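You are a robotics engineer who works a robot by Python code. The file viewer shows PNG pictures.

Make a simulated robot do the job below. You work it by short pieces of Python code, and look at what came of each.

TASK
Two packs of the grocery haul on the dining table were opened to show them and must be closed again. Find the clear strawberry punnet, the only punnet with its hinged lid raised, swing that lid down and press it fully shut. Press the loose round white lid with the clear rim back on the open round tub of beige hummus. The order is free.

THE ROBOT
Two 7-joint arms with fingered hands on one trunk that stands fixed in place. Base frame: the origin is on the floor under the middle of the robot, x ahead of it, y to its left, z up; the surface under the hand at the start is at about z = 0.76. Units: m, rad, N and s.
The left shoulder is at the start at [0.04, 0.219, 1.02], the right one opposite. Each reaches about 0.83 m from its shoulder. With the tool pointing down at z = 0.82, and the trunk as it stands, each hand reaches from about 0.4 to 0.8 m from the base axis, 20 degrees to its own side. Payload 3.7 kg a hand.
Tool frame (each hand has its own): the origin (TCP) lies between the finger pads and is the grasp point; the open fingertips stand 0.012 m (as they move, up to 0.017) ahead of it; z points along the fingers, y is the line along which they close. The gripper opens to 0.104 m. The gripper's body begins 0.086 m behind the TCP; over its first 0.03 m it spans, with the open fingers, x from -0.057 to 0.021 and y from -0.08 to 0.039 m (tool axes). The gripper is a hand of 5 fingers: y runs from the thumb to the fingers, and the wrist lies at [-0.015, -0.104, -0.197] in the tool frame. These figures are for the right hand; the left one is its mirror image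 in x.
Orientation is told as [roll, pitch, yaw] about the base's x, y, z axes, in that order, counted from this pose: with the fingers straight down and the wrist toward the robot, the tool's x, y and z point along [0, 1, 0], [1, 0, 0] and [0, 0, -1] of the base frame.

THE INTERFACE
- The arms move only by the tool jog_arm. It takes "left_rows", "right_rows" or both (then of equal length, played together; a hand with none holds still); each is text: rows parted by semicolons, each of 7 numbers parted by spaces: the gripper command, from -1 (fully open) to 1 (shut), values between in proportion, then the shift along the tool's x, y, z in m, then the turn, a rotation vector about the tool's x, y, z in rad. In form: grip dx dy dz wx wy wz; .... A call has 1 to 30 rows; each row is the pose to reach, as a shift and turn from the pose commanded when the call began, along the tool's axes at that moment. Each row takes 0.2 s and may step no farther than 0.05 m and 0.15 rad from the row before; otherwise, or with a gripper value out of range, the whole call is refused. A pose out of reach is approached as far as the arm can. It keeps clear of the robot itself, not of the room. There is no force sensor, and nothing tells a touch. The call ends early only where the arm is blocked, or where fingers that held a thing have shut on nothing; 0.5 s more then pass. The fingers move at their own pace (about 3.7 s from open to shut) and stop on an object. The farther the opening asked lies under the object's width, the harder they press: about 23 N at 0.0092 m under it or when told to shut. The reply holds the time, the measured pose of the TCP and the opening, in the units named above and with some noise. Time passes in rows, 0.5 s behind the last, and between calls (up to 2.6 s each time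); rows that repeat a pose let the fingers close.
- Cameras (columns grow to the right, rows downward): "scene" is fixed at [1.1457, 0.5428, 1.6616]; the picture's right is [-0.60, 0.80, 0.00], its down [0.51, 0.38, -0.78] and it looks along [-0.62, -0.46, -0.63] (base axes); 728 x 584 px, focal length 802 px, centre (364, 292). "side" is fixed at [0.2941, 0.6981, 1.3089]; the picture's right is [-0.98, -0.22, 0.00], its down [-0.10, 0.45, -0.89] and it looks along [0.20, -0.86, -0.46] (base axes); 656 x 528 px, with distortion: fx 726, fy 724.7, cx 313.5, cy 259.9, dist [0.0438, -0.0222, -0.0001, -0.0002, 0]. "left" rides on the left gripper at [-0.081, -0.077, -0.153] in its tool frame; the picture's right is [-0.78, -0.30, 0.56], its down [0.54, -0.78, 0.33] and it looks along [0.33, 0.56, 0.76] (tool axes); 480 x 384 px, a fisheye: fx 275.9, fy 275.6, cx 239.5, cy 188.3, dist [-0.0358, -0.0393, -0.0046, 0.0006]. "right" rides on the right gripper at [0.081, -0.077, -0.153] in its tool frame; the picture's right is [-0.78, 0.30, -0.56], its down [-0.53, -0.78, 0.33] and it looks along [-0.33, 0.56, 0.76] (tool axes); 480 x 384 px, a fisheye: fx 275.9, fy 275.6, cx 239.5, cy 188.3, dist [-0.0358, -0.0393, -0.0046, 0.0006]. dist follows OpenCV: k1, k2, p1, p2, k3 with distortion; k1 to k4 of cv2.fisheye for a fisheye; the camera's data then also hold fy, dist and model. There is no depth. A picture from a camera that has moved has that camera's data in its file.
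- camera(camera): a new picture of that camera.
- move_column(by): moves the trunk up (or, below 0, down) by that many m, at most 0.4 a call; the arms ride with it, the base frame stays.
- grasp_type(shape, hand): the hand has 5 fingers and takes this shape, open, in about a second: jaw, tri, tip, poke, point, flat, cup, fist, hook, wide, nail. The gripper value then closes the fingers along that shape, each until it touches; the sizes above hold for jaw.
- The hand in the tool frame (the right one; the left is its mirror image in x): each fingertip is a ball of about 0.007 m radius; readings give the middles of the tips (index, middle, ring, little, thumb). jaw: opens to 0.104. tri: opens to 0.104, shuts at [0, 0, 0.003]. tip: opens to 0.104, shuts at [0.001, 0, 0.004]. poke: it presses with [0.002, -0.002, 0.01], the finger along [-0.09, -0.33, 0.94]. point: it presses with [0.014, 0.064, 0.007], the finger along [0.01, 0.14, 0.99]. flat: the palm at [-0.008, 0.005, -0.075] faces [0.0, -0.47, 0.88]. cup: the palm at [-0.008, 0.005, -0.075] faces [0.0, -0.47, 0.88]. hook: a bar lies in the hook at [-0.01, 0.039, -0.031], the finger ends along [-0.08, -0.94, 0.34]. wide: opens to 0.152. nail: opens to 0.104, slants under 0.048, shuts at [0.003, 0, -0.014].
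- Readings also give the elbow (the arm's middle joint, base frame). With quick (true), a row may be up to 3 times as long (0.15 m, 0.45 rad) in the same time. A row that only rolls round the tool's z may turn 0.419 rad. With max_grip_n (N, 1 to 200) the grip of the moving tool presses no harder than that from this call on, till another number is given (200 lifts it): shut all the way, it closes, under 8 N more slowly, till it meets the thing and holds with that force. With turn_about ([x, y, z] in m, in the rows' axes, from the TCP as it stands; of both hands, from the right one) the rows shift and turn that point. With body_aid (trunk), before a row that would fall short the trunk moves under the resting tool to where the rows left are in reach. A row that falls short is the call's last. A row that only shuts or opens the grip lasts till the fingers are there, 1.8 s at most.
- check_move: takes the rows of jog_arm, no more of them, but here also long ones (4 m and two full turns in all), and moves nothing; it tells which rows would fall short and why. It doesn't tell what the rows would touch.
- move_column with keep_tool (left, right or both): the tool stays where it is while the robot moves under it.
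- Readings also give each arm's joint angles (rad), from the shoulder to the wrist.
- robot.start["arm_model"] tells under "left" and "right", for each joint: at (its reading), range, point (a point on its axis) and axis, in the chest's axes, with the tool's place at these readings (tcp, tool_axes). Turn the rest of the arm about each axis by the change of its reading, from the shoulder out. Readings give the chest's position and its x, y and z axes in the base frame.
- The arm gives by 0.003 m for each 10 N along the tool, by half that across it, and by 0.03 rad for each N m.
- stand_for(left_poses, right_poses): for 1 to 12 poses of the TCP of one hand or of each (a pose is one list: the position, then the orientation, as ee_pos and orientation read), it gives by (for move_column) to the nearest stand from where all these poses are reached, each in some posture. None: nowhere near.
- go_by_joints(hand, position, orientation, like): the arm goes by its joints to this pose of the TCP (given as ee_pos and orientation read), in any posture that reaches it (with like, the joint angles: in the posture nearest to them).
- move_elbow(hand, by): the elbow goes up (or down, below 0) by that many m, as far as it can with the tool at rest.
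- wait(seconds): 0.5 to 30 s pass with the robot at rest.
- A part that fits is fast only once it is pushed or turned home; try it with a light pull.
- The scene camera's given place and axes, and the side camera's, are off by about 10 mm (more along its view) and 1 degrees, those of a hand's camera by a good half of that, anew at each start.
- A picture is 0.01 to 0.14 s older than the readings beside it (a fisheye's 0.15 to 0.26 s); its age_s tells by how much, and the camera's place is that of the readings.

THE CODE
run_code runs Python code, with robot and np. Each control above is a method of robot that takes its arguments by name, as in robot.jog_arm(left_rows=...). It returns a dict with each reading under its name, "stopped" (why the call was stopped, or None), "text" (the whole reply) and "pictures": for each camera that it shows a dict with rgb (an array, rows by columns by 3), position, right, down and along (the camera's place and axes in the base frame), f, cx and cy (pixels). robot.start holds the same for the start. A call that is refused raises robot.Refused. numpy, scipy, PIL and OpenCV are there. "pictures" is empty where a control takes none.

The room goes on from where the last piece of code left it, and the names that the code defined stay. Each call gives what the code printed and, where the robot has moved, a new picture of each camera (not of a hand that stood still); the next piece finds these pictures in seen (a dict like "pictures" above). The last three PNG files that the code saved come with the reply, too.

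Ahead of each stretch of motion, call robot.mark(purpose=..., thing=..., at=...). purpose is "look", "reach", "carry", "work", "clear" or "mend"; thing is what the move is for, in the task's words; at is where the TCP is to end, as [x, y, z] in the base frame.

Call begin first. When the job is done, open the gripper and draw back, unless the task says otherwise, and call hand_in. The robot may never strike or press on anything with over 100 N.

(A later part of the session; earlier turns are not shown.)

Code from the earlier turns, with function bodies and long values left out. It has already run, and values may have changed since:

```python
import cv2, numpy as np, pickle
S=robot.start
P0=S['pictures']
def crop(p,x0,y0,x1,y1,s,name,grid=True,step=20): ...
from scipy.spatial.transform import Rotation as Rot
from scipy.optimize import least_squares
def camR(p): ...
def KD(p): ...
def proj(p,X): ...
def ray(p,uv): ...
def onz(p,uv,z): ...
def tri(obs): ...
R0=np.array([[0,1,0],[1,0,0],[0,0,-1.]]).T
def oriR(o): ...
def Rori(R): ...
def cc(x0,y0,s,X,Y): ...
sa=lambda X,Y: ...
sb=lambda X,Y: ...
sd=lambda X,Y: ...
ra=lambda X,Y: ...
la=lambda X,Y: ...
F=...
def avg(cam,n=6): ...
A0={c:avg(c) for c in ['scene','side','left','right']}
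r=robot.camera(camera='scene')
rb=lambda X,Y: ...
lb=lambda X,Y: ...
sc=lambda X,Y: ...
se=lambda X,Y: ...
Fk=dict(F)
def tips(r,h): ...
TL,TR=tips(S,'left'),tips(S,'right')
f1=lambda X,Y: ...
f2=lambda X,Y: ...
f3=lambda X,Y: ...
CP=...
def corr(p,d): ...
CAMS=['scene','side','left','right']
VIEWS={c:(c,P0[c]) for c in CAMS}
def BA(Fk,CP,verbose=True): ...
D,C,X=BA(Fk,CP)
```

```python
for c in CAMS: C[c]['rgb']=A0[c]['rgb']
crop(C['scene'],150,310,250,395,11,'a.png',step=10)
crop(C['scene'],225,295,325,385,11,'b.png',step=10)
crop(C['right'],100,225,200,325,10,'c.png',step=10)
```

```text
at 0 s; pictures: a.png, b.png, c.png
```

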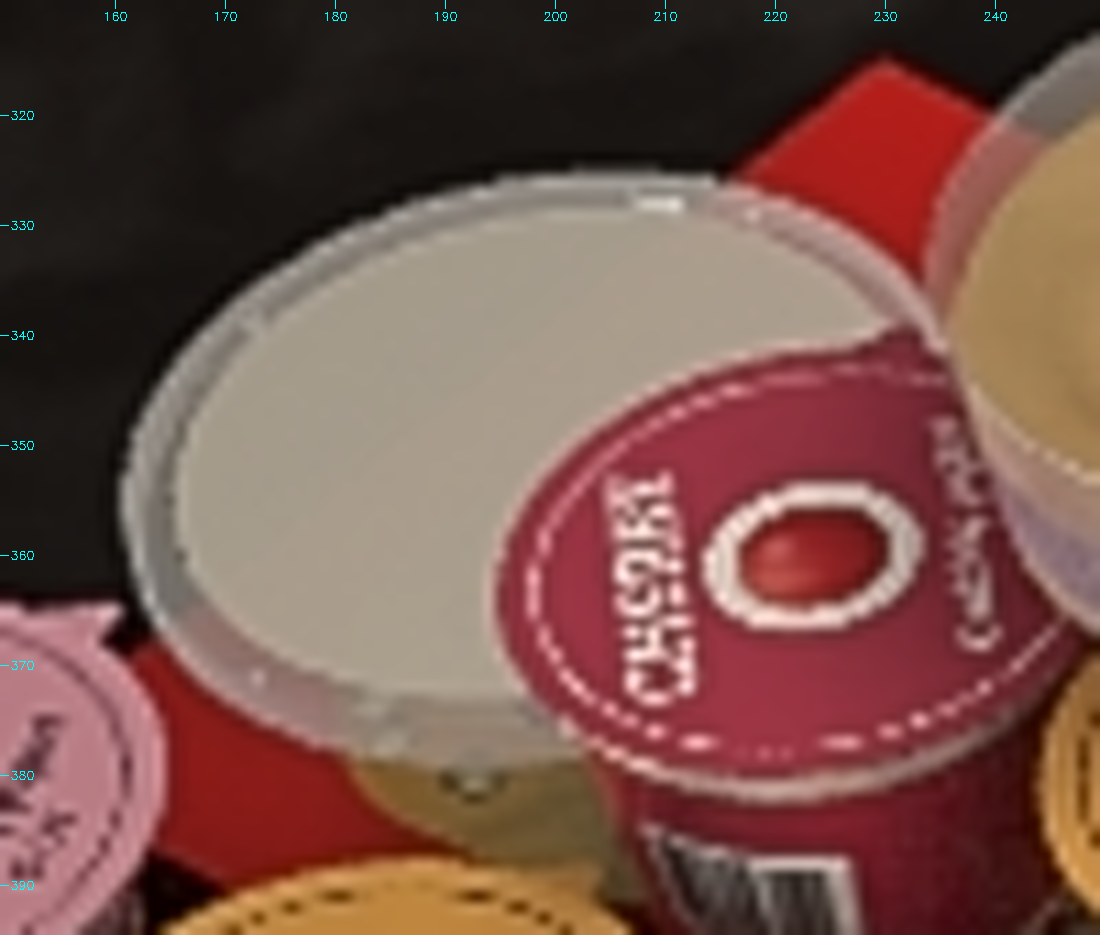

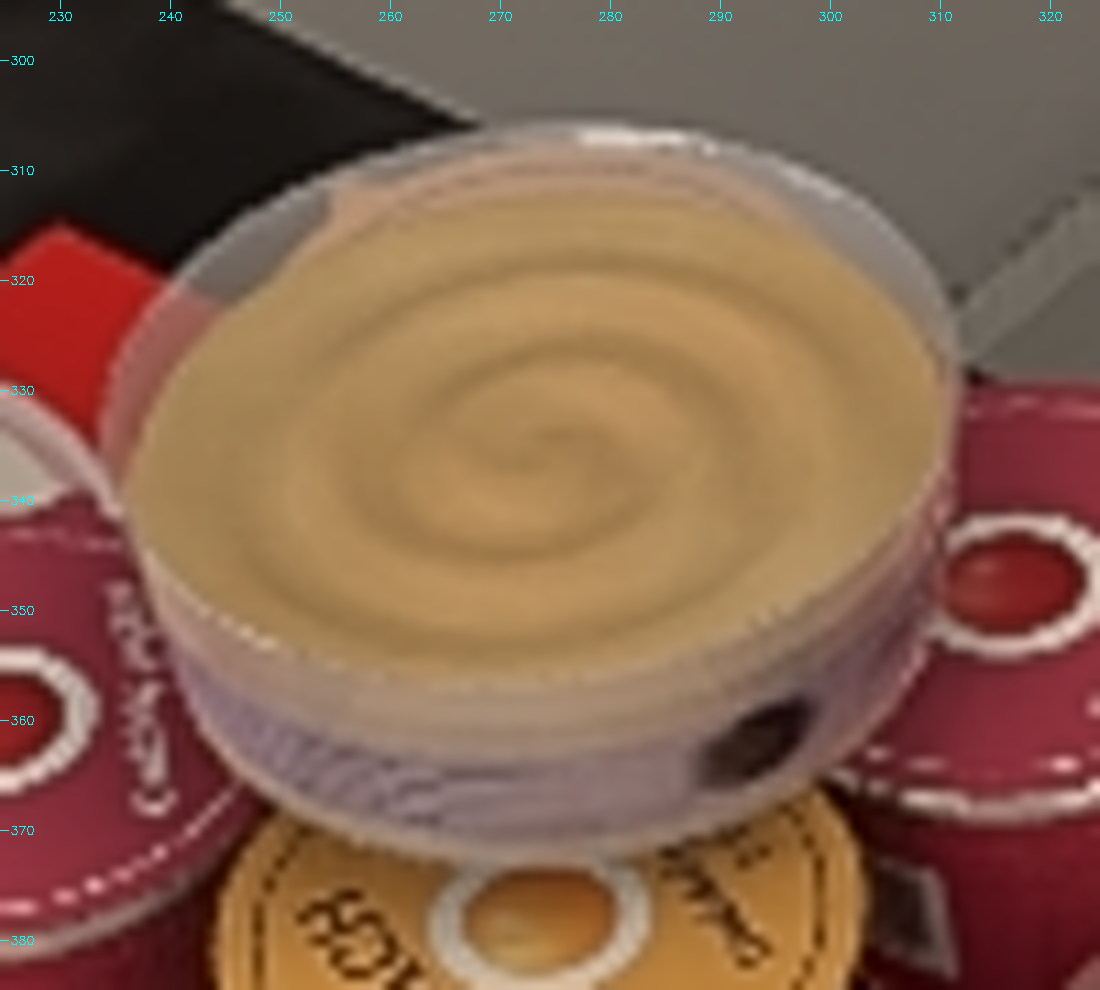

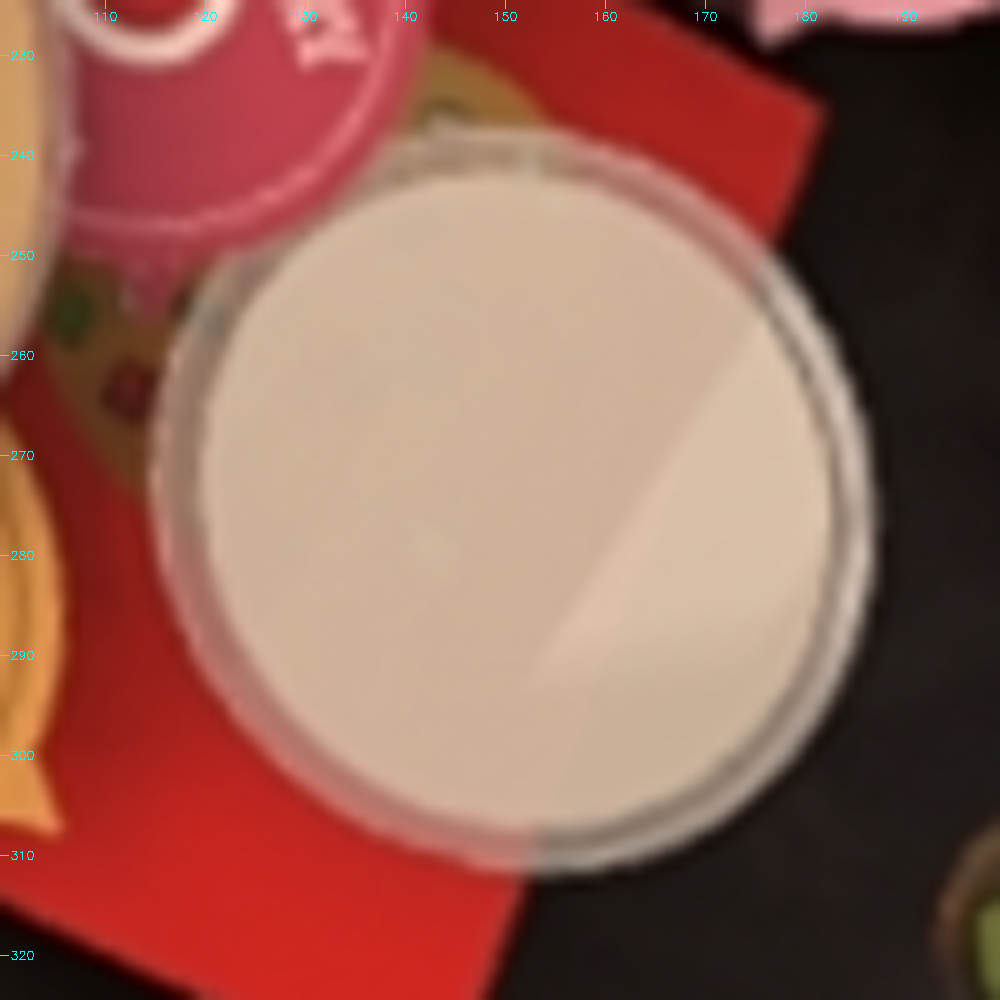

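```python
def fitcirc(obs,x0,fixz=None,fixr=None):
    def res(x):
        z=x[2] if fixz is None else fixz; rr=x[3] if fixr is None else fixr
        return np.concatenate([np.linalg.norm(onz(p,uv,z)[:,:2]-x[:2],axis=1)-rr for p,uv in obs])
    s=least_squares(res,x0,x_scale=.01); return s.x,np.round(s.fun*1000,1)
def circ(c,r,n=120):
    a=np.linspace(0,2*np.pi,n); return np.array(c[:3])+r*np.c_[np.cos(a),np.sin(a),0*a]
g1=lambda L:[cc(150,310,11,*q) for q in L]; g2=lambda L:[cc(225,295,11,*q) for q in L]; g3=lambda L:[cc(100,225,10,*q) for q in L]
disc_sc=g1([(177,500),(200,410),(270,328),(380,255),(500,215),(600,208),(720,222),(820,268),(870,315),(205,600),(290,668),(400,697),(480,697)])
disc_r=g3([(203,470),(225,340),(290,245),(400,183),(500,174),(600,195),(700,255),(780,350),(830,500),(815,640),(760,740),(660,810),(550,828),(420,798),(300,710),(230,600)])
rim_sc=g2([(100,450),(130,345),(220,238),(350,163),(480,128),(600,122),(740,142),(860,200),(935,280),(962,370),(935,490),(850,578),(720,648),(560,686),(400,682),(250,637),(150,560)])
rim_r=[ra(*q) for q in [(121,440),(140,350),(190,285),(240,248),(310,236),(400,262),(470,315),(520,400),(537,490),(520,580),(470,655),(400,697),(330,703),(250,680),(180,630),(135,540)]]
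rim_sd=[sd(*q) for q in [(614,180),(640,140),(700,112),(780,99),(850,103)]]
print('disc',fitcirc([(C['scene'],disc_sc),(C['right'],disc_r)],[.53,-.26,.79,.05]))
print('rim',fitcirc([(C['scene'],rim_sc),(C['right'],rim_r),(C['side'],rim_sd)],[.53,-.12,.88,.05]))
out_r=g3([(875,540),(850,380),(790,275),(700,185),(600,138),(500,126),(850,690),(780,790),(680,855),(560,876)])
out_sc=g1([(122,480),(160,380),(250,290),(380,210),(500,178),(610,170),(730,183),(850,237),(920,300)])
print('outer top',fitcirc([(C['scene'],out_sc),(C['right'],out_r)],[.53,-.26,.79,.05]))
bot_sc=g1([(150,630),(220,705),(330,755),(450,770),(560,765)]); bot_r=g3([(150,470),(165,370),(170,600),(230,720),(320,805),(420,855)])
print('outer bot',fitcirc([(C['scene'],bot_sc),(C['right'],bot_r)],[.53,-.26,.79,.05],fixz=.7775))
print('box',onz(C['right'],[ra(912,480),ra(724,977),ra(270,80)],.7775))
print('cup',fitcirc([(C['right'],[ra(*q) for q in [(560,257),(660,295),(714,400),(690,500),(620,550),(490,280)]])],[.57,-.16,.8387,.04],fixz=.8387))
print('cupP',fitcirc([(C['right'],[ra(*q) for q in [(240,720),(280,810),(400,872),(480,850),(532,740),(505,640)]])],[.47,-.16,.8387,.04],fixz=.8387),onz(C['right'],[ra(530,842),ra(570,582)],.8387))
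print('table corner',onz(C['scene'],[sc(787,127)],.757))
print('bluebox',tri([(C['scene'],sc(314,85)),(C['side'],f3(1098,383))]),tri([(C['scene'],sc(234,40)),(C['side'],f3(1128,348))]))
```

```text
disc (array([ 0.5398, -0.2609,  0.784 ,  0.0542]), array([-0.4, -0.2, -0.4,  0.5,  1. ,  0.1, -0.2, -0.9, -1.1,  0.6,  0.8,  0.1, -1.1,  0.1,  1.3,  1.7,  1. , -0.1, -0.6, -1.2, -1.3, -0.6,  0.4,
        1.4,  1.2,  0.2, -0.7, -1. , -0.6]))
rim (array([ 0.5091, -0.1146,  0.8789,  0.0584]), array([ 0.5, -0.5, -0.2,  0.4,  0.7,  0.3,  0.5, -0.1, -0.2, -0.1,  1.2,  1. ,  0.7,  0.6,  0.1,  0. , -0. , -0.9,  0. , -0.6,  0.7,  0.1, -1. ,
       -0.6, -0.4,  0.2,  0.4,  0.3, -0.1, -1.2, -1.3,  0.3, -1. , -0.4, -0.8, -0.4,  0.8,  0.9]))
outer top (array([ 0.5399, -0.2619,  0.7845,  0.0621]), array([-0.8, -0.6, -0.9,  1. ,  0.7,  0.2, -0. , -1.2, -0.9, -1.4, -0.6, -0.3,  0.9,  1. ,  0.4,  0.6,  1. ,  0.9,  0.1]))
outer bot (array([ 0.5394, -0.2614,  0.79  ,  0.0624]), array([ 0. ,  0.2,  0.2, -0.4, -0.2,  0. ,  0.2, -0.1,  0.3, -0. , -0.2]))
box [[ 0.6285 -0.2817  0.7775]
 [ 0.4395 -0.2894  0.7775]
 [ 0.62   -0.0111  0.7775]]
cup (array([ 0.5715, -0.1648,  0.8392,  0.043 ]), array([ 0.2,  0. , -0.2,  0.1, -0. , -0.2]))
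cupP (array([ 0.4645, -0.1559,  0.8387,  0.0439]), array([-0.2,  0.4, -0.4,  0.2,  0. , -0. ])) [[ 0.4543 -0.2072  0.8387]
 [ 0.5264 -0.1875  0.8387]]
table corner [[ 0.367  -0.4521  0.757 ]]
bluebox (array([ 0.6225, -0.4015,  0.9564]), [array([-0. , -0.5]), array([-0.2,  0.4])]) (array([ 0.6229, -0.4495,  0.9576]), [array([-0. , -0.2]), array([-0.1,  0.2])])
at 0 s; pictures: none, as the robot has not moved
```

```python
crop(C['scene'],330,320,520,520,6,'a.png',step=10)
crop(C['left'],330,150,480,325,7,'b.png',step=10)
crop(C['side'],100,270,350,490,5,'c.png',step=10)
```

```text
at 0 s; pictures: a.png, b.png, c.png
```

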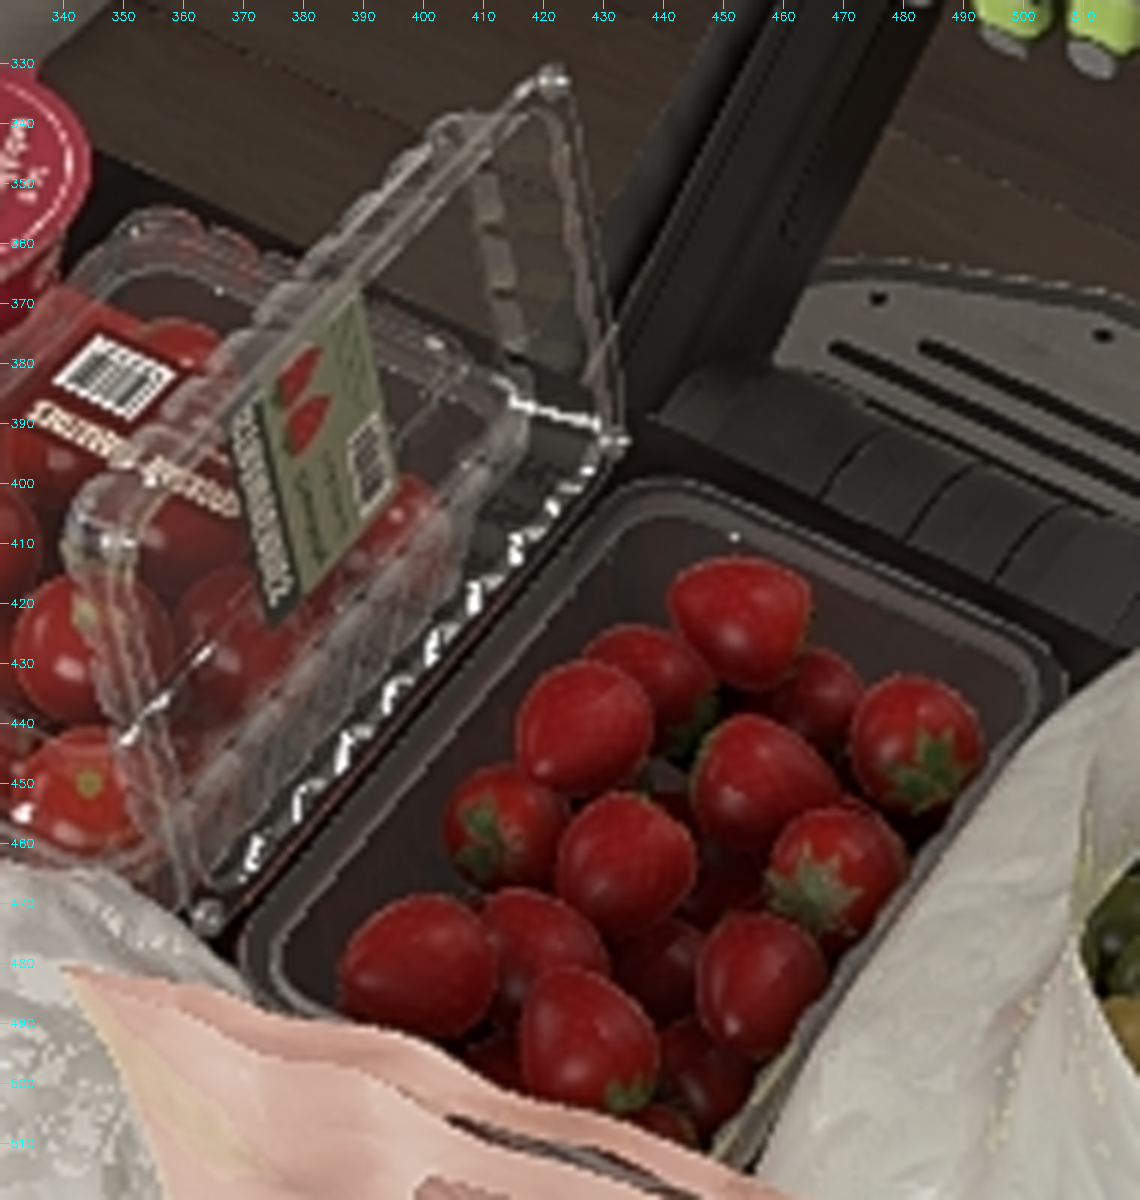

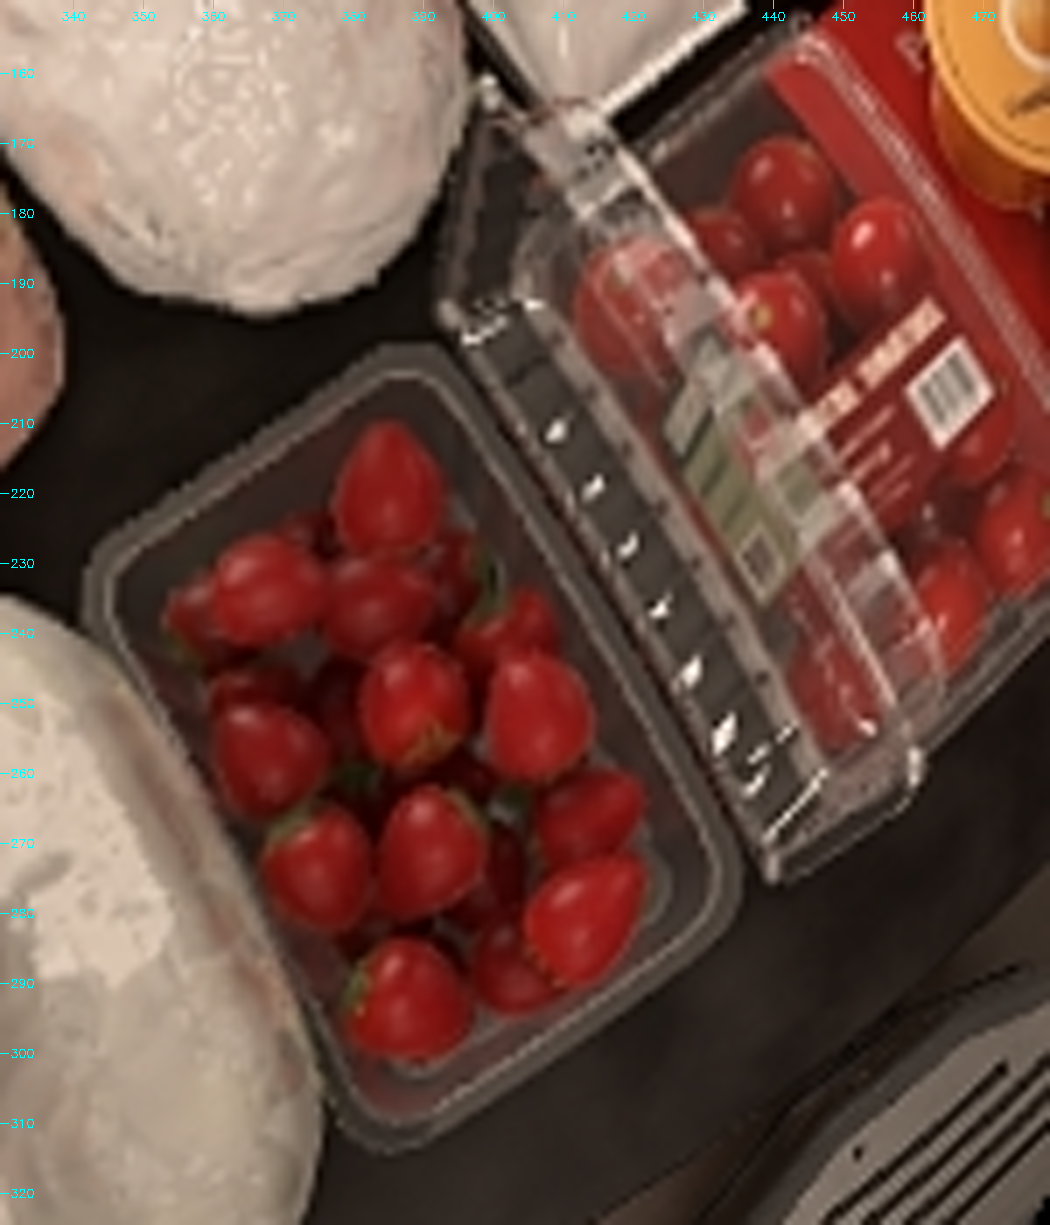

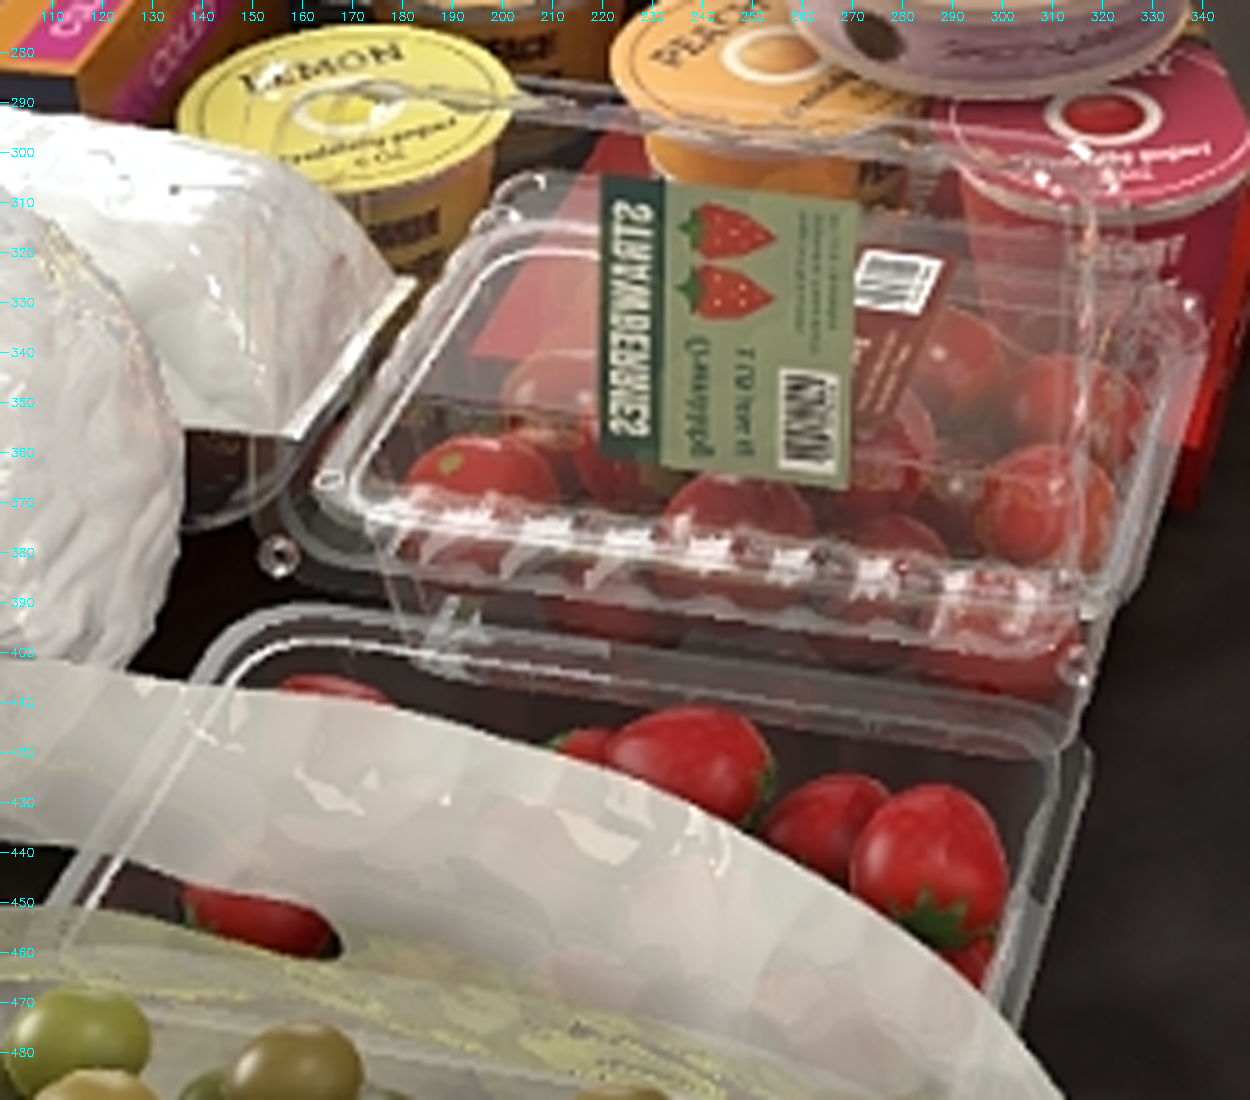

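```python
h1=lambda X,Y:cc(330,320,6,X,Y); h2=lambda X,Y:cc(330,150,7,X,Y); h3=lambda X,Y:cc(100,270,5,X,Y)
G={'studHN':{'scene':h1(613,441),'left':h2(775,867),'side':h3(1076,662)},
'studHF':{'scene':h1(206,917),'left':h2(449,312),'side':h3(279,555)},
'studTN':{'scene':h1(552,80),'left':h2(916,766),'side':h3(1102,172)},
'studTF':{'scene':h1(116,542),'left':h2(486,90)},
'lab1':{'scene':h1(220,410),'side':h3(601,175)},
'lab2':{'scene':h1(358,284),'side':h3(860,199)},
'lab3':{'scene':h1(404,487),'side':h3(850,490),'left':h2(765,607)},
'lab4':{'scene':h1(275,630),'side':h3(601,457),'left':h2(660,440)},
'labbc':{'scene':h1(371,468),'side':h3(808,422),'left':h2(760,562)},
}
for k,o in G.items(): print(k,*tri([(C[c],uv) for c,uv in o.items()]))
for z in [.805,.81]:
    print(z)
    print(onz(C['left'],[h2(*q) for q in [(455,360),(735,840),(725,930),(430,1142),(345,1130),(90,635),(100,548),(365,352)]],z))
    print(onz(C['scene'],[h1(*q) for q in [(255,910),(610,497),(700,482),(1040,635),(1068,700),(270,1005)]],z))
    print(onz(C['side'],[h3(*q) for q in [(320,602),(1092,770),(1025,1020),(215,640),(50,900)]],z))
print('pinkbag tip',tri([(C['scene'],h1(63,966)),(C['left'],lb(284,259))]),tri([(C['scene'],se(645,600)),(C['left'],lb(60,690))]))
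```

```text
studHN [0.4303 0.1191 0.8187] [array([-0. ,  0.1]), array([-0.2, -0.1]), array([ 0.6, -0.2])]
studHF [0.6059 0.1252 0.8186] [array([-0.4,  0.1]), array([-0.3,  0.2]), array([ 0.4, -0.3])]
studTN [0.4311 0.0986 0.9262] [array([-0. ,  0.1]), array([-0.2, -0.1]), array([ 0.5, -0.2])]
studTF [0.6063 0.105  0.9267] [array([-0.2, -0.1]), array([-0.1,  0.2])]
lab1 [0.5429 0.085  0.9009] [array([0.1, 0.5]), array([ 0.3, -0.5])]
lab2 [0.4879 0.083  0.8994] [array([-0.4, -1.4]), array([-1.1,  1.6])]
lab3 [0.4867 0.0951 0.8358] [array([-0.5,  0.1]), array([-0.1, -0.4]), array([-0.1,  0.6])]
lab4 [0.5407 0.0974 0.8359] [array([-0.,  0.]), array([1.3, 0.1]), array([-0.5, -0.5])]
labbc [0.4963 0.093  0.8496] [array([-0.1, -0.2]), array([-0. ,  0.2]), array([-0.1, -0. ])]
0.805
[[0.5981 0.1284 0.805 ]
 [0.4428 0.1239 0.805 ]
 [0.4235 0.1362 0.805 ]
 [0.419  0.2286 0.805 ]
 [0.4341 0.2475 0.805 ]
 [0.5897 0.2528 0.805 ]
 [0.6096 0.2394 0.805 ]
 [0.6149 0.1487 0.805 ]]
[[0.5888 0.1264 0.805 ]
 [0.435  0.1218 0.805 ]
 [0.4179 0.1371 0.805 ]
 [0.4136 0.2293 0.805 ]
 [0.4277 0.2445 0.805 ]
 [0.6081 0.1447 0.805 ]]
[[0.5992 0.1228 0.805 ]
 [0.4234 0.1358 0.805 ]
 [0.42   0.2071 0.805 ]
 [0.6157 0.1402 0.805 ]
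 [0.6125 0.2209 0.805 ]]
0.81
[[0.5966 0.1291 0.81  ]
 [0.4428 0.1246 0.81  ]
 [0.4237 0.1368 0.81  ]
 [0.4193 0.2283 0.81  ]
 [0.4342 0.247  0.81  ]
 [0.5883 0.2523 0.81  ]
 [0.608  0.2389 0.81  ]
 [0.6132 0.1492 0.81  ]]
[[0.592  0.1289 0.81  ]
 [0.4392 0.1243 0.81  ]
 [0.4221 0.1395 0.81  ]
 [0.4178 0.2311 0.81  ]
 [0.4318 0.2462 0.81  ]
 [0.6112 0.147  0.81  ]]
[[0.5962 0.1286 0.81  ]
 [0.4222 0.1415 0.81  ]
 [0.4188 0.2121 0.81  ]
 [0.6125 0.1458 0.81  ]
 [0.6094 0.2257 0.81  ]]
pinkbag tip (array([0.7557, 0.1904, 1.0183]), [array([-17.2,  -9.6]), array([-6.3, 11. ])]) (array([0.6726, 0.4157, 0.9435]), [array([-1.9,  0.1]), array([-0.7,  0.9])])
at 0 s; pictures: none, as the robot has not moved
```

```python
from scipy.spatial.transform import Slerp
from scipy.interpolate import PchipInterpolator
cmd={h:[np.array(S[h+'_ee_pos']),oriR([0,0,0]),-1.0] for h in ['left','right']}
def rowstr(h,poses):
    p0,Rc,_=cmd[h]; out=[]
    for p,R,g in poses:
        d=Rc.T@(np.array(p)-p0); w=Rot.from_matrix(Rc.T@R).as_rotvec()
        out.append(' '.join('%.5f'%v for v in [g,*d,*w]))
    return '; '.join(out)
def path(h,wps,v=0.035,w=0.11,ease=True,n=None):
    W=[tuple(cmd[h])]+[(np.array(p,float),R,g) for p,R,g in wps]
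    s=[0]
    for a,b in zip(W,W[1:]):
        s.append(s[-1]+max(np.linalg.norm(b[0]-a[0])/v,Rot.from_matrix(a[1].T@b[1]).magnitude()/w,1e-3))
    s=np.array(s); n=n or max(1,int(np.ceil(s[-1]*(1.25 if ease else 1))))
    u=np.arange(1,n+1)/n
    if ease: u=0.5*u+0.5*(3*u**2-2*u**3)
    t=np.clip(u*s[-1],0,s[-1])
    P=PchipInterpolator(s,np.array([x[0] for x in W]))(t)
    rv=PchipInterpolator(s,np.array([Rot.from_matrix(W[0][1].T@x[1]).as_rotvec() for x in W]))(t)
    Gs=np.interp(t,s,[x[2] for x in W])
    return [(P[i],W[0][1]@Rot.from_rotvec(rv[i]).as_matrix(),Gs[i]) for i in range(n)]
def rep(r,h):
    print('t',r['t'],'stopped',r['stopped']); 
    print(' cmd',cmd[h][0],Rori(cmd[h][1]),'meas',r[h+'_ee_pos'],r[h+'_orientation'],'diff mm',np.round((np.array(r[h+'_ee_pos'])-cmd[h][0])*1000,1),'w',r[h+'_gripper_width'])
    print(' tips',r[h+'_fingertips']); print(' q',r[h+'_joint angles'],'elbow',r[h+'_elbow'],'chest',r['chest position'])
LOG=[]
def run(h,poses,**kw):
    r=robot.jog_arm(**{h+'_rows':rowstr(h,poses)},**kw)
    cmd[h]=[np.array(poses[-1][0]),poses[-1][1],poses[-1][2]]; LOG.append(r); rep(r,h)
    extra=[l for l in r['text'].split('\n') if not l.startswith(('t:','left_','right_','trunk','chest'))]
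    if extra: print(extra)
    return r
def chk(h,poses): print(robot.check_move(**{h+'_rows':rowstr(h,poses)})['text'])
Rg=oriR([0,0,np.radians(-28)])
chk('right',[([.54,-.261,.88],Rg,-.8),([.54,-.261,.78],Rg,-.8),([.54,-.28,.92],Rg,-.8),([.509,-.115,.92],Rg,-.8),([.509,-.115,.87],Rg,-.8),([.509,-.115,.87],oriR([0,0,0]),-.8)])
chk('left',[([.52,.05,1.0],oriR([0,0,0]),1),([.52,.05,.89],oriR([0,0,0]),1),([.52,.22,.83],oriR([0,0,0]),1)])
chk('left',[([.52,.05,1.0],oriR([0,0,-1.2]),1),([.52,.05,.89],oriR([0,0,-1.5]),1),([.52,.22,.83],oriR([0,0,-1.5]),1)])
```

```text
every row is in reach
right fingertips at the last pose, as now bent (base frame): [[0.566, -0.109, 0.868], [0.567, -0.126, 0.867], [0.567, -0.143, 0.871], [0.565, -0.158, 0.89], [0.449, -0.114, 0.869]]
every row is in reach
left fingertips at the last pose, as now bent (base frame): [[0.576, 0.214, 0.828], [0.577, 0.231, 0.827], [0.578, 0.248, 0.831], [0.575, 0.263, 0.85], [0.459, 0.22, 0.829]]
every row is in reach
left fingertips at the last pose, as now bent (base frame): [[0.516, 0.162, 0.828], [0.533, 0.162, 0.827], [0.55, 0.162, 0.831], [0.565, 0.166, 0.85], [0.514, 0.279, 0.829]]
at 0 s; pictures: scene, side
```

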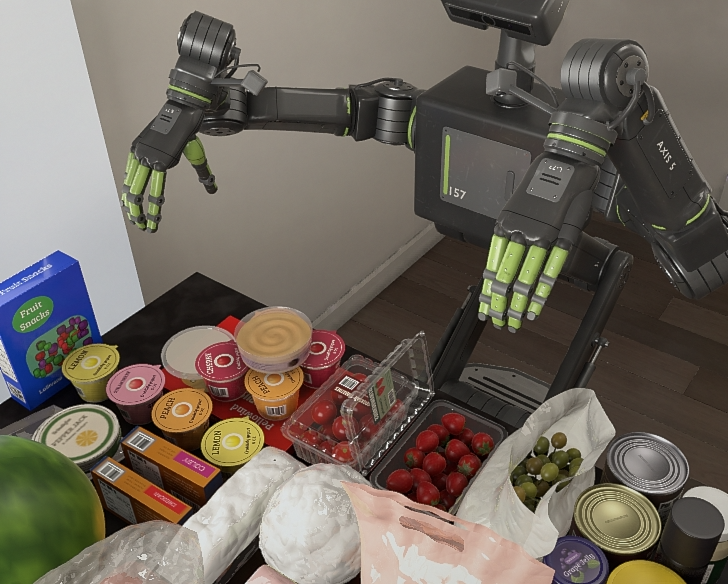

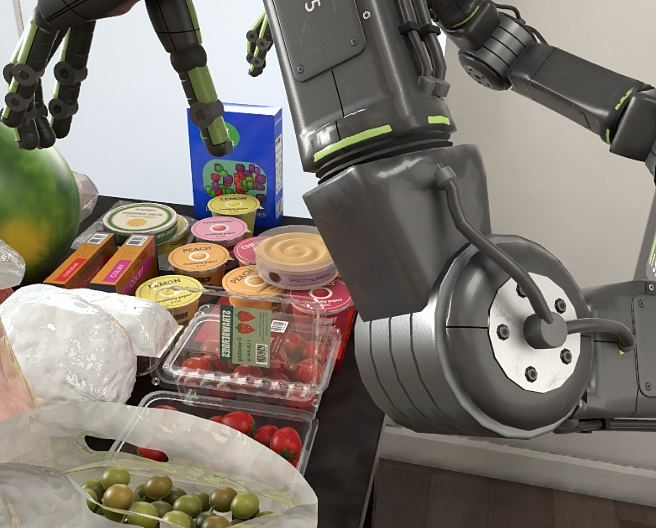

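```python
LID=np.array([.5398,-.2613,.785])
pg=LID+0.003*Rg[:,0]
robot.mark(purpose='reach',thing='loose round white lid with the clear rim',at=[float(pg[0]),float(pg[1]),0.782])
r=robot.grasp_type(shape='wide',hand='right'); rep(r,'right')
r=run('right',path('right',[([pg[0],pg[1],.85],Rg,-.85)]))
R1=r
```

```text
t 0.9 stopped None
 cmd [ 0.5407 -0.2357  1.0728] [0. 0. 0.] meas [0.5405, -0.2353, 1.0728] [-0.001, 0.001, -0.001] diff mm [-0.2  0.4  0. ] w 0.147
 tips [[0.0064, 0.0814, -0.0131], [-0.0109, 0.0799, -0.0112], [-0.0271, 0.0788, -0.0133], [-0.0448, 0.0754, -0.0336], [-0.0011, -0.0834, -0.0142]]
 q [1.761, 0.709, -0.981, 1.525, -1.936, 1.819, -2.471] elbow [0.2838, -0.4156, 1.0773] chest [0.0021, 0.0, 1.0191]
t 3.6 stopped None
 cmd [ 0.5412 -0.2587  0.85  ] [ 0.      0.     -0.4887] meas [0.5402, -0.2572, 0.8501] [0.002, 0.005, -0.489] diff mm [-1.   1.5  0.1] w 0.1398
 tips [[0.0053, 0.0771, -0.0091], [-0.0104, 0.0764, -0.0079], [-0.0283, 0.0773, -0.0116], [-0.0434, 0.0733, -0.0332], [-0.0003, -0.077, -0.0089]]
 q [1.398, 0.855, -1.248, 1.843, -2.271, 1.67, -1.792] elbow [0.2624, -0.4466, 0.9878] chest [0.0017, -0.0006, 1.0205]
["right joints allow a turn about the tool's z of: [2.269, -0.873]"]
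at 4 s; pictures: scene, right, side
```

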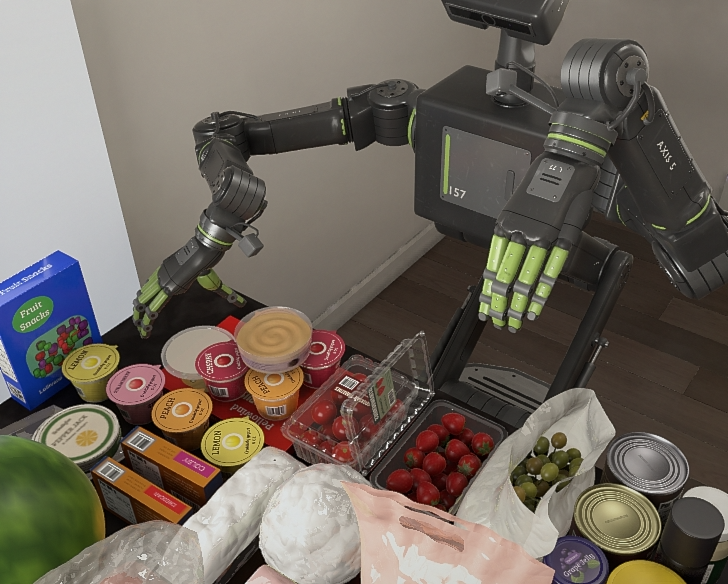

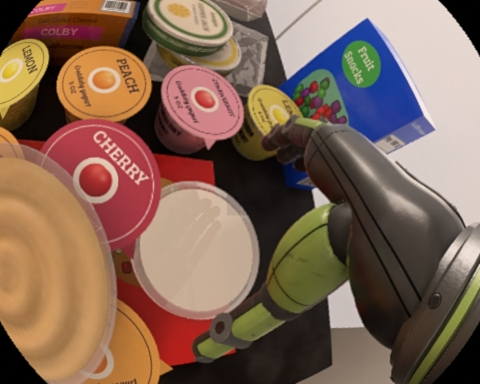

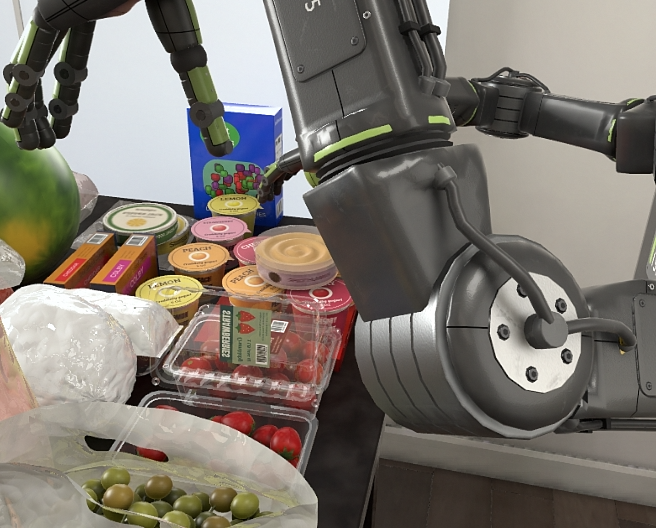

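```python
A1={c:avg(c) for c in ['scene','right']}
VIEWS['r1']=('right',A1['right'])
crop(A1['right'],0,0,300,220,4,'a.png',step=10)
crop(A1['right'],90,150,300,384,5,'b.png',step=10)
crop(A1['scene'],110,210,290,360,6,'c.png',step=10)
c1=corr(A1['right'],D['right'])
for n in ['peachT','straw','cherry1','strawtab','lemon1','pj','boxc']: print(n,(proj(c1,X[n])[0]+.5)*4)
```

```text
peachT [419.754  322.6062]
straw [822.0333 400.6282]
cherry1 [386.2623 721.109 ]
strawtab [837.8852 604.064 ]
lemon1 [ 42.935  283.0027]
pj [717.5958  43.4763]
boxc [ 944.2462 1409.4929]
at 4 s; pictures: a.png, b.png, c.png
```

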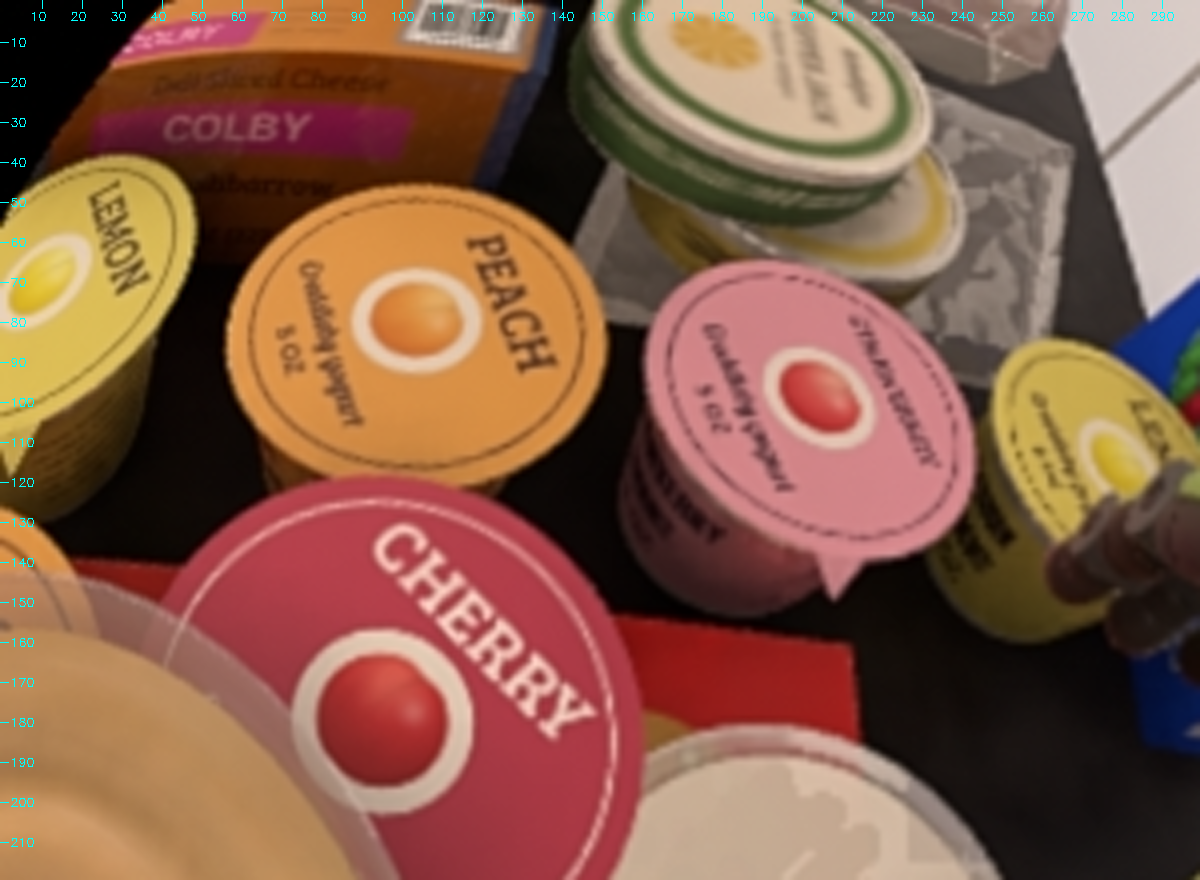

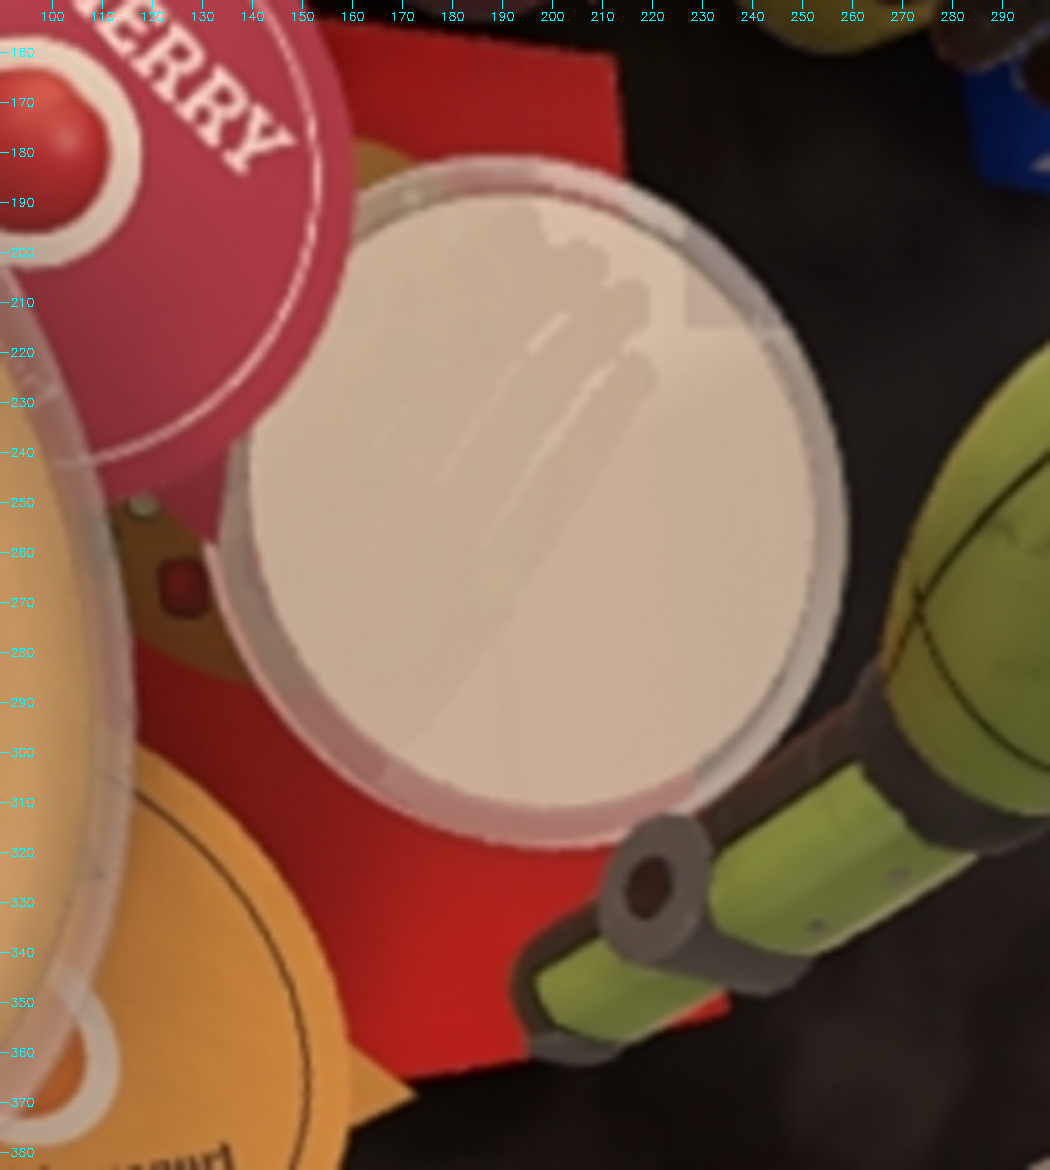

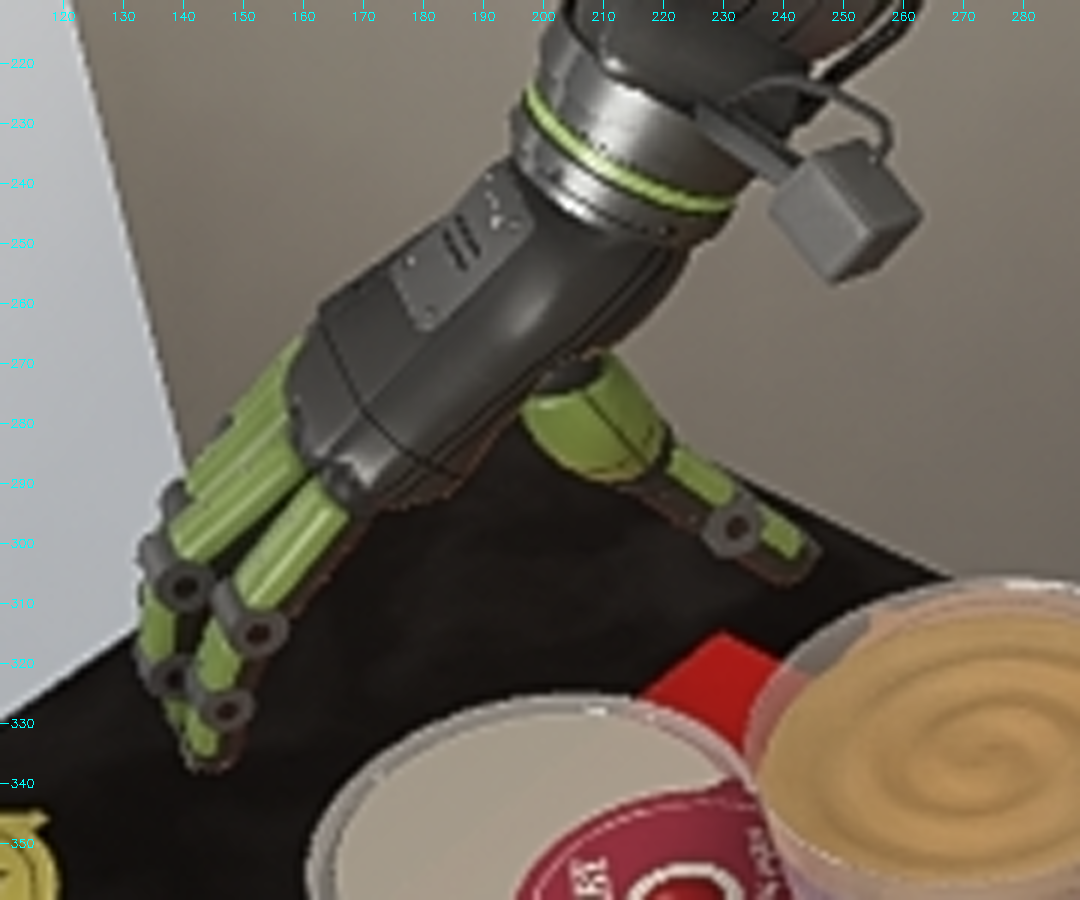

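```python
k1=lambda X,Y:cc(0,0,4,X,Y); k2=lambda X,Y:cc(90,150,5,X,Y); k3=lambda X,Y:cc(110,210,6,X,Y)
for n,uv in {'peachT':k1(417,320),'straw':k1(819,397),'cherry1':k1(382,720),'strawtab':k1(835,603),'lemon1':k1(42,281),'pj':k1(716,39),'boxc':k2(731,1013)}.items(): Fk[n]['r1']=uv
Fk['boxc2']={'right':ra(912,480),'r1':k2(613,57)}
Fk['ptab']={'right':ra(530,842),'r1':k2(419,1096),'scene':cc(225,295,11,333,190)}
T1=tips(R1,'right')
CP+=[('scene',T1[0],k3(213,750)),('scene',T1[4],k3(785,556)),('r1',T1[4],k2(572,993)),('r1',T1[0],k1(1080,570))]
D,C,X=BA(Fk,CP)
for c in CAMS: C[c]['rgb']=A0[c]['rgb']
disc_1=[k2(*q) for q in [(370,235),(440,203),(510,194),(600,213),(690,268),(760,352),(803,450),(815,550),(795,660),(740,742),(660,792),(560,808),(450,785),(360,725),(290,632),(255,535),(248,460)]]
out_1=[k2(*q) for q in [(430,163),(510,153),(620,175),(720,243),(795,345),(840,460),(849,550),(825,680),(785,745)]]
bot_1=[k2(*q) for q in [(205,548),(240,650),(310,750),(410,820),(520,850),(600,849)]]
rim_1=[k1(*q) for q in [(20,569),(100,582),(200,628),(280,700),(360,810)]]+[k2(*q) for q in [(70,400),(115,550),(136,700),(130,850),(90,1000),(40,1100)]]
print('disc',fitcirc([(C['scene'],disc_sc),(C['right'],disc_r),(C['r1'],disc_1)],[.53,-.26,.79,.05]))
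print('outer top',fitcirc([(C['scene'],out_sc),(C['right'],out_r),(C['r1'],out_1)],[.53,-.26,.79,.05]))
print('outer bot',fitcirc([(C['scene'],bot_sc),(C['right'],bot_r),(C['r1'],bot_1)],[.53,-.26,.79,.05],fixr=.062))
print('rim',fitcirc([(C['scene'],rim_sc),(C['right'],rim_r),(C['side'],rim_sd),(C['r1'],rim_1)],[.53,-.12,.88,.05]))
```

```text
44.00933082668526 221
scene [ 0.0055  0.     -0.0061  0.0159 -0.0131  0.0161]
side [-0.0069  0.0037 -0.0007 -0.0073 -0.0018 -0.0131]
left [-0.0057 -0.0024 -0.0034  0.0191  0.002  -0.0025]
right [ 0.0013  0.0045  0.0079 -0.0014 -0.006  -0.0025]
peachT [ 0.6667 -0.1582  0.8192] [(-0.2, -0.1), (0.1, 0.1), (0.0, -0.2), (0.1, 0.3), (0.0, -0.0)]
cherry1 [ 0.5709 -0.1646  0.8396] [(-0.0, -0.0), (-0.1, 0.2), (0.0, -0.1)]
cherry2 [ 0.4679 -0.0673  0.8397] [(0.1, 0.2), (0.1, -0.2)]
peachB [ 0.5562 -0.0763  0.8397] [(-0.0, 0.0), (0.0, 0.0)]
straw [ 0.6709 -0.2537  0.8192] [(-0.4, 0.0), (0.2, 0.0), (0.4, 0.0), (0.2, 0.1)]
lemonTab [ 0.6183 -0.0732  0.8158] [(-0.3, -0.0), (-0.5, 0.2), (-0.2, -0.2)]
barcodeT [0.4982 0.0183 0.8388] [(0.2, -0.2), (-0.0, 0.3), (0.0, -0.5)]
lidc_hinge_near [0.4302 0.1195 0.8171] [(0.0, 2.2), (0.9, -1.0), (-0.7, 0.1)]
lidc_hinge_far [0.6059 0.1254 0.8197] [(-0.0, 0.3), (0.3, -0.2), (-0.4, 0.0)]
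lidc_top_near [0.431  0.0982 0.9263] [(-0.4, -0.1), (-0.3, 0.3)]
lidc_top_far [0.6087 0.1008 0.9251] [(1.1, 0.5), (0.9, -1.4)]
lemon1 [ 0.6678 -0.0563  0.8191] [(-0.1, 0.3), (-0.1, 0.1), (0.2, 0.2), (-0.1, -0.6), (-0.1, 0.0)]
lemon2 [ 0.6798 -0.3472  0.8192] [(0.3, 0.3), (0.5, 0.0)]
lemon2tab [ 0.6276 -0.3488  0.8145] [(-0.4, -0.6), (-0.3, -0.2), (0.1, 0.4)]
strawtab [ 0.6188 -0.2573  0.8158] [(-0.3, -0.0), (-0.6, -0.2), (0.4, 0.2), (0.2, -0.1)]
pj [ 0.7883 -0.2146  0.8325] [(0.1, 0.0), (0.1, -0.2), (0.0, -0.1), (-0.2, -0.3), (0.0, 0.3)]
bc1 [ 0.7523 -0.1419  0.8415] [(0.1, 0.1), (-0.1, 0.3), (-0.1, -0.3), (-0.1, 0.1)]
bc2 [ 0.8097 -0.1366  0.8388] [(0.1, 0.1), (0.1, 0.1), (0.0, -0.2)]
colby [ 0.7381 -0.0551  0.8402] [(-0.3, -0.3), (-0.3, 0.0), (0.5, 0.2), (-0.5, 0.1)]
ched [ 0.7992 -0.0439  0.8397] [(0.2, 0.1), (0.4, -0.2), (0.2, 0.2)]
boxc [ 0.4407 -0.2883  0.7794] [(-0.2, 0.0), (-0.0, -0.0), (-0.0, 0.1)]
dot [0.6729 0.0297 0.8444] [(-0.0, 0.0), (-0.2, -0.1), (0.2, 0.0)]
boxc2 [ 0.628  -0.2802  0.781 ] [(-0.0, -0.3), (0.1, 0.2)]
ptab [ 0.4544 -0.2083  0.8349] [(0.3, 0.3), (-0.2, -0.1), (0.1, -0.3)]
scene [ 0.2 -0.4]
scene [-0.5  0.9]
scene [ 0.4 -1.5]
scene [ 0.3 -1. ]
scene [-1.2  0.3]
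side [-1.2 -0. ]
side [-0.9  0.1]
side [-0.8  1. ]
side [1.4 1.9]
side [-2.1  0.9]
side [0.5 0.2]
right [0.4 0.9]
right [ 0.2 -2.2]
left [-0.2  1.7]
left [-2.2  1.5]
scene [ 0.4 -1.3]
scene [-0.6  0.3]
r1 [2.3 0.4]
r1 [1.1 0.8]
disc (array([ 0.5399, -0.2603,  0.7859,  0.0541]), array([-0.5, -0.3, -0.5,  0.4,  1. ,  0.1, -0.2, -0.9, -1. ,  0.5,  0.9,  0.2, -0.9, -0.1,  1.1,  1.5,  0.8, -0.3, -0.8, -1.3, -1.4, -0.7,  0.3,
        1.2,  1.1,  0.1, -0.8, -1.1, -0.7,  0.8,  0.9,  0.8,  0.2, -0.5, -1.1, -0.7, -0. ,  1.4,  1.5,  0.6, -0.4, -0.5, -0.7, -0.6, -0.1,  0.5]))
outer top (array([ 0.5398, -0.2608,  0.7862,  0.0621]), array([-0.6, -0.3, -0.6,  1.3,  1. ,  0.4, -0. , -1.4, -1.2, -1.2, -0.5, -0.4,  0.7,  0.6, -0.1,  0.8,  1.1,  0.9, -0.1,  0.4,  0.6,  1. , -0.1,
       -1.5, -1.1, -0.7,  0.6,  0.3]))
outer bot (array([ 0.5395, -0.2611,  0.779 ,  0.05  ]), array([-0.1,  0.1,  0.2, -0.2,  0.1,  0.4,  0.6,  0.3,  0.6,  0.2, -0.1, -0.2, -0.6, -0.5, -0.5, -0.4,  0.4]))
rim (array([ 0.5092, -0.1147,  0.8798,  0.0583]), array([ 0.2, -0.8, -0.4,  0.4,  0.8,  0.5,  0.7,  0.2,  0. ,  0.2,  1.4,  1.1,  0.8,  0.6, -0. , -0.2, -0.3, -1.2, -0.3, -0.8,  0.4, -0.1, -1.1,
       -0.6, -0.3,  0.4,  0.6,  0.4, -0.1, -1.1, -1.4,  0.2, -1.3, -0.4, -0.9, -0.6,  0.7,  0.8,  0.7,  0.6,  0.8,  0.3, -0.2, -0.1, -0.2, -0.1,
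       -0.1, -0.3,  0.1]))
at 4 s; pictures: none, as the robot has not moved
```

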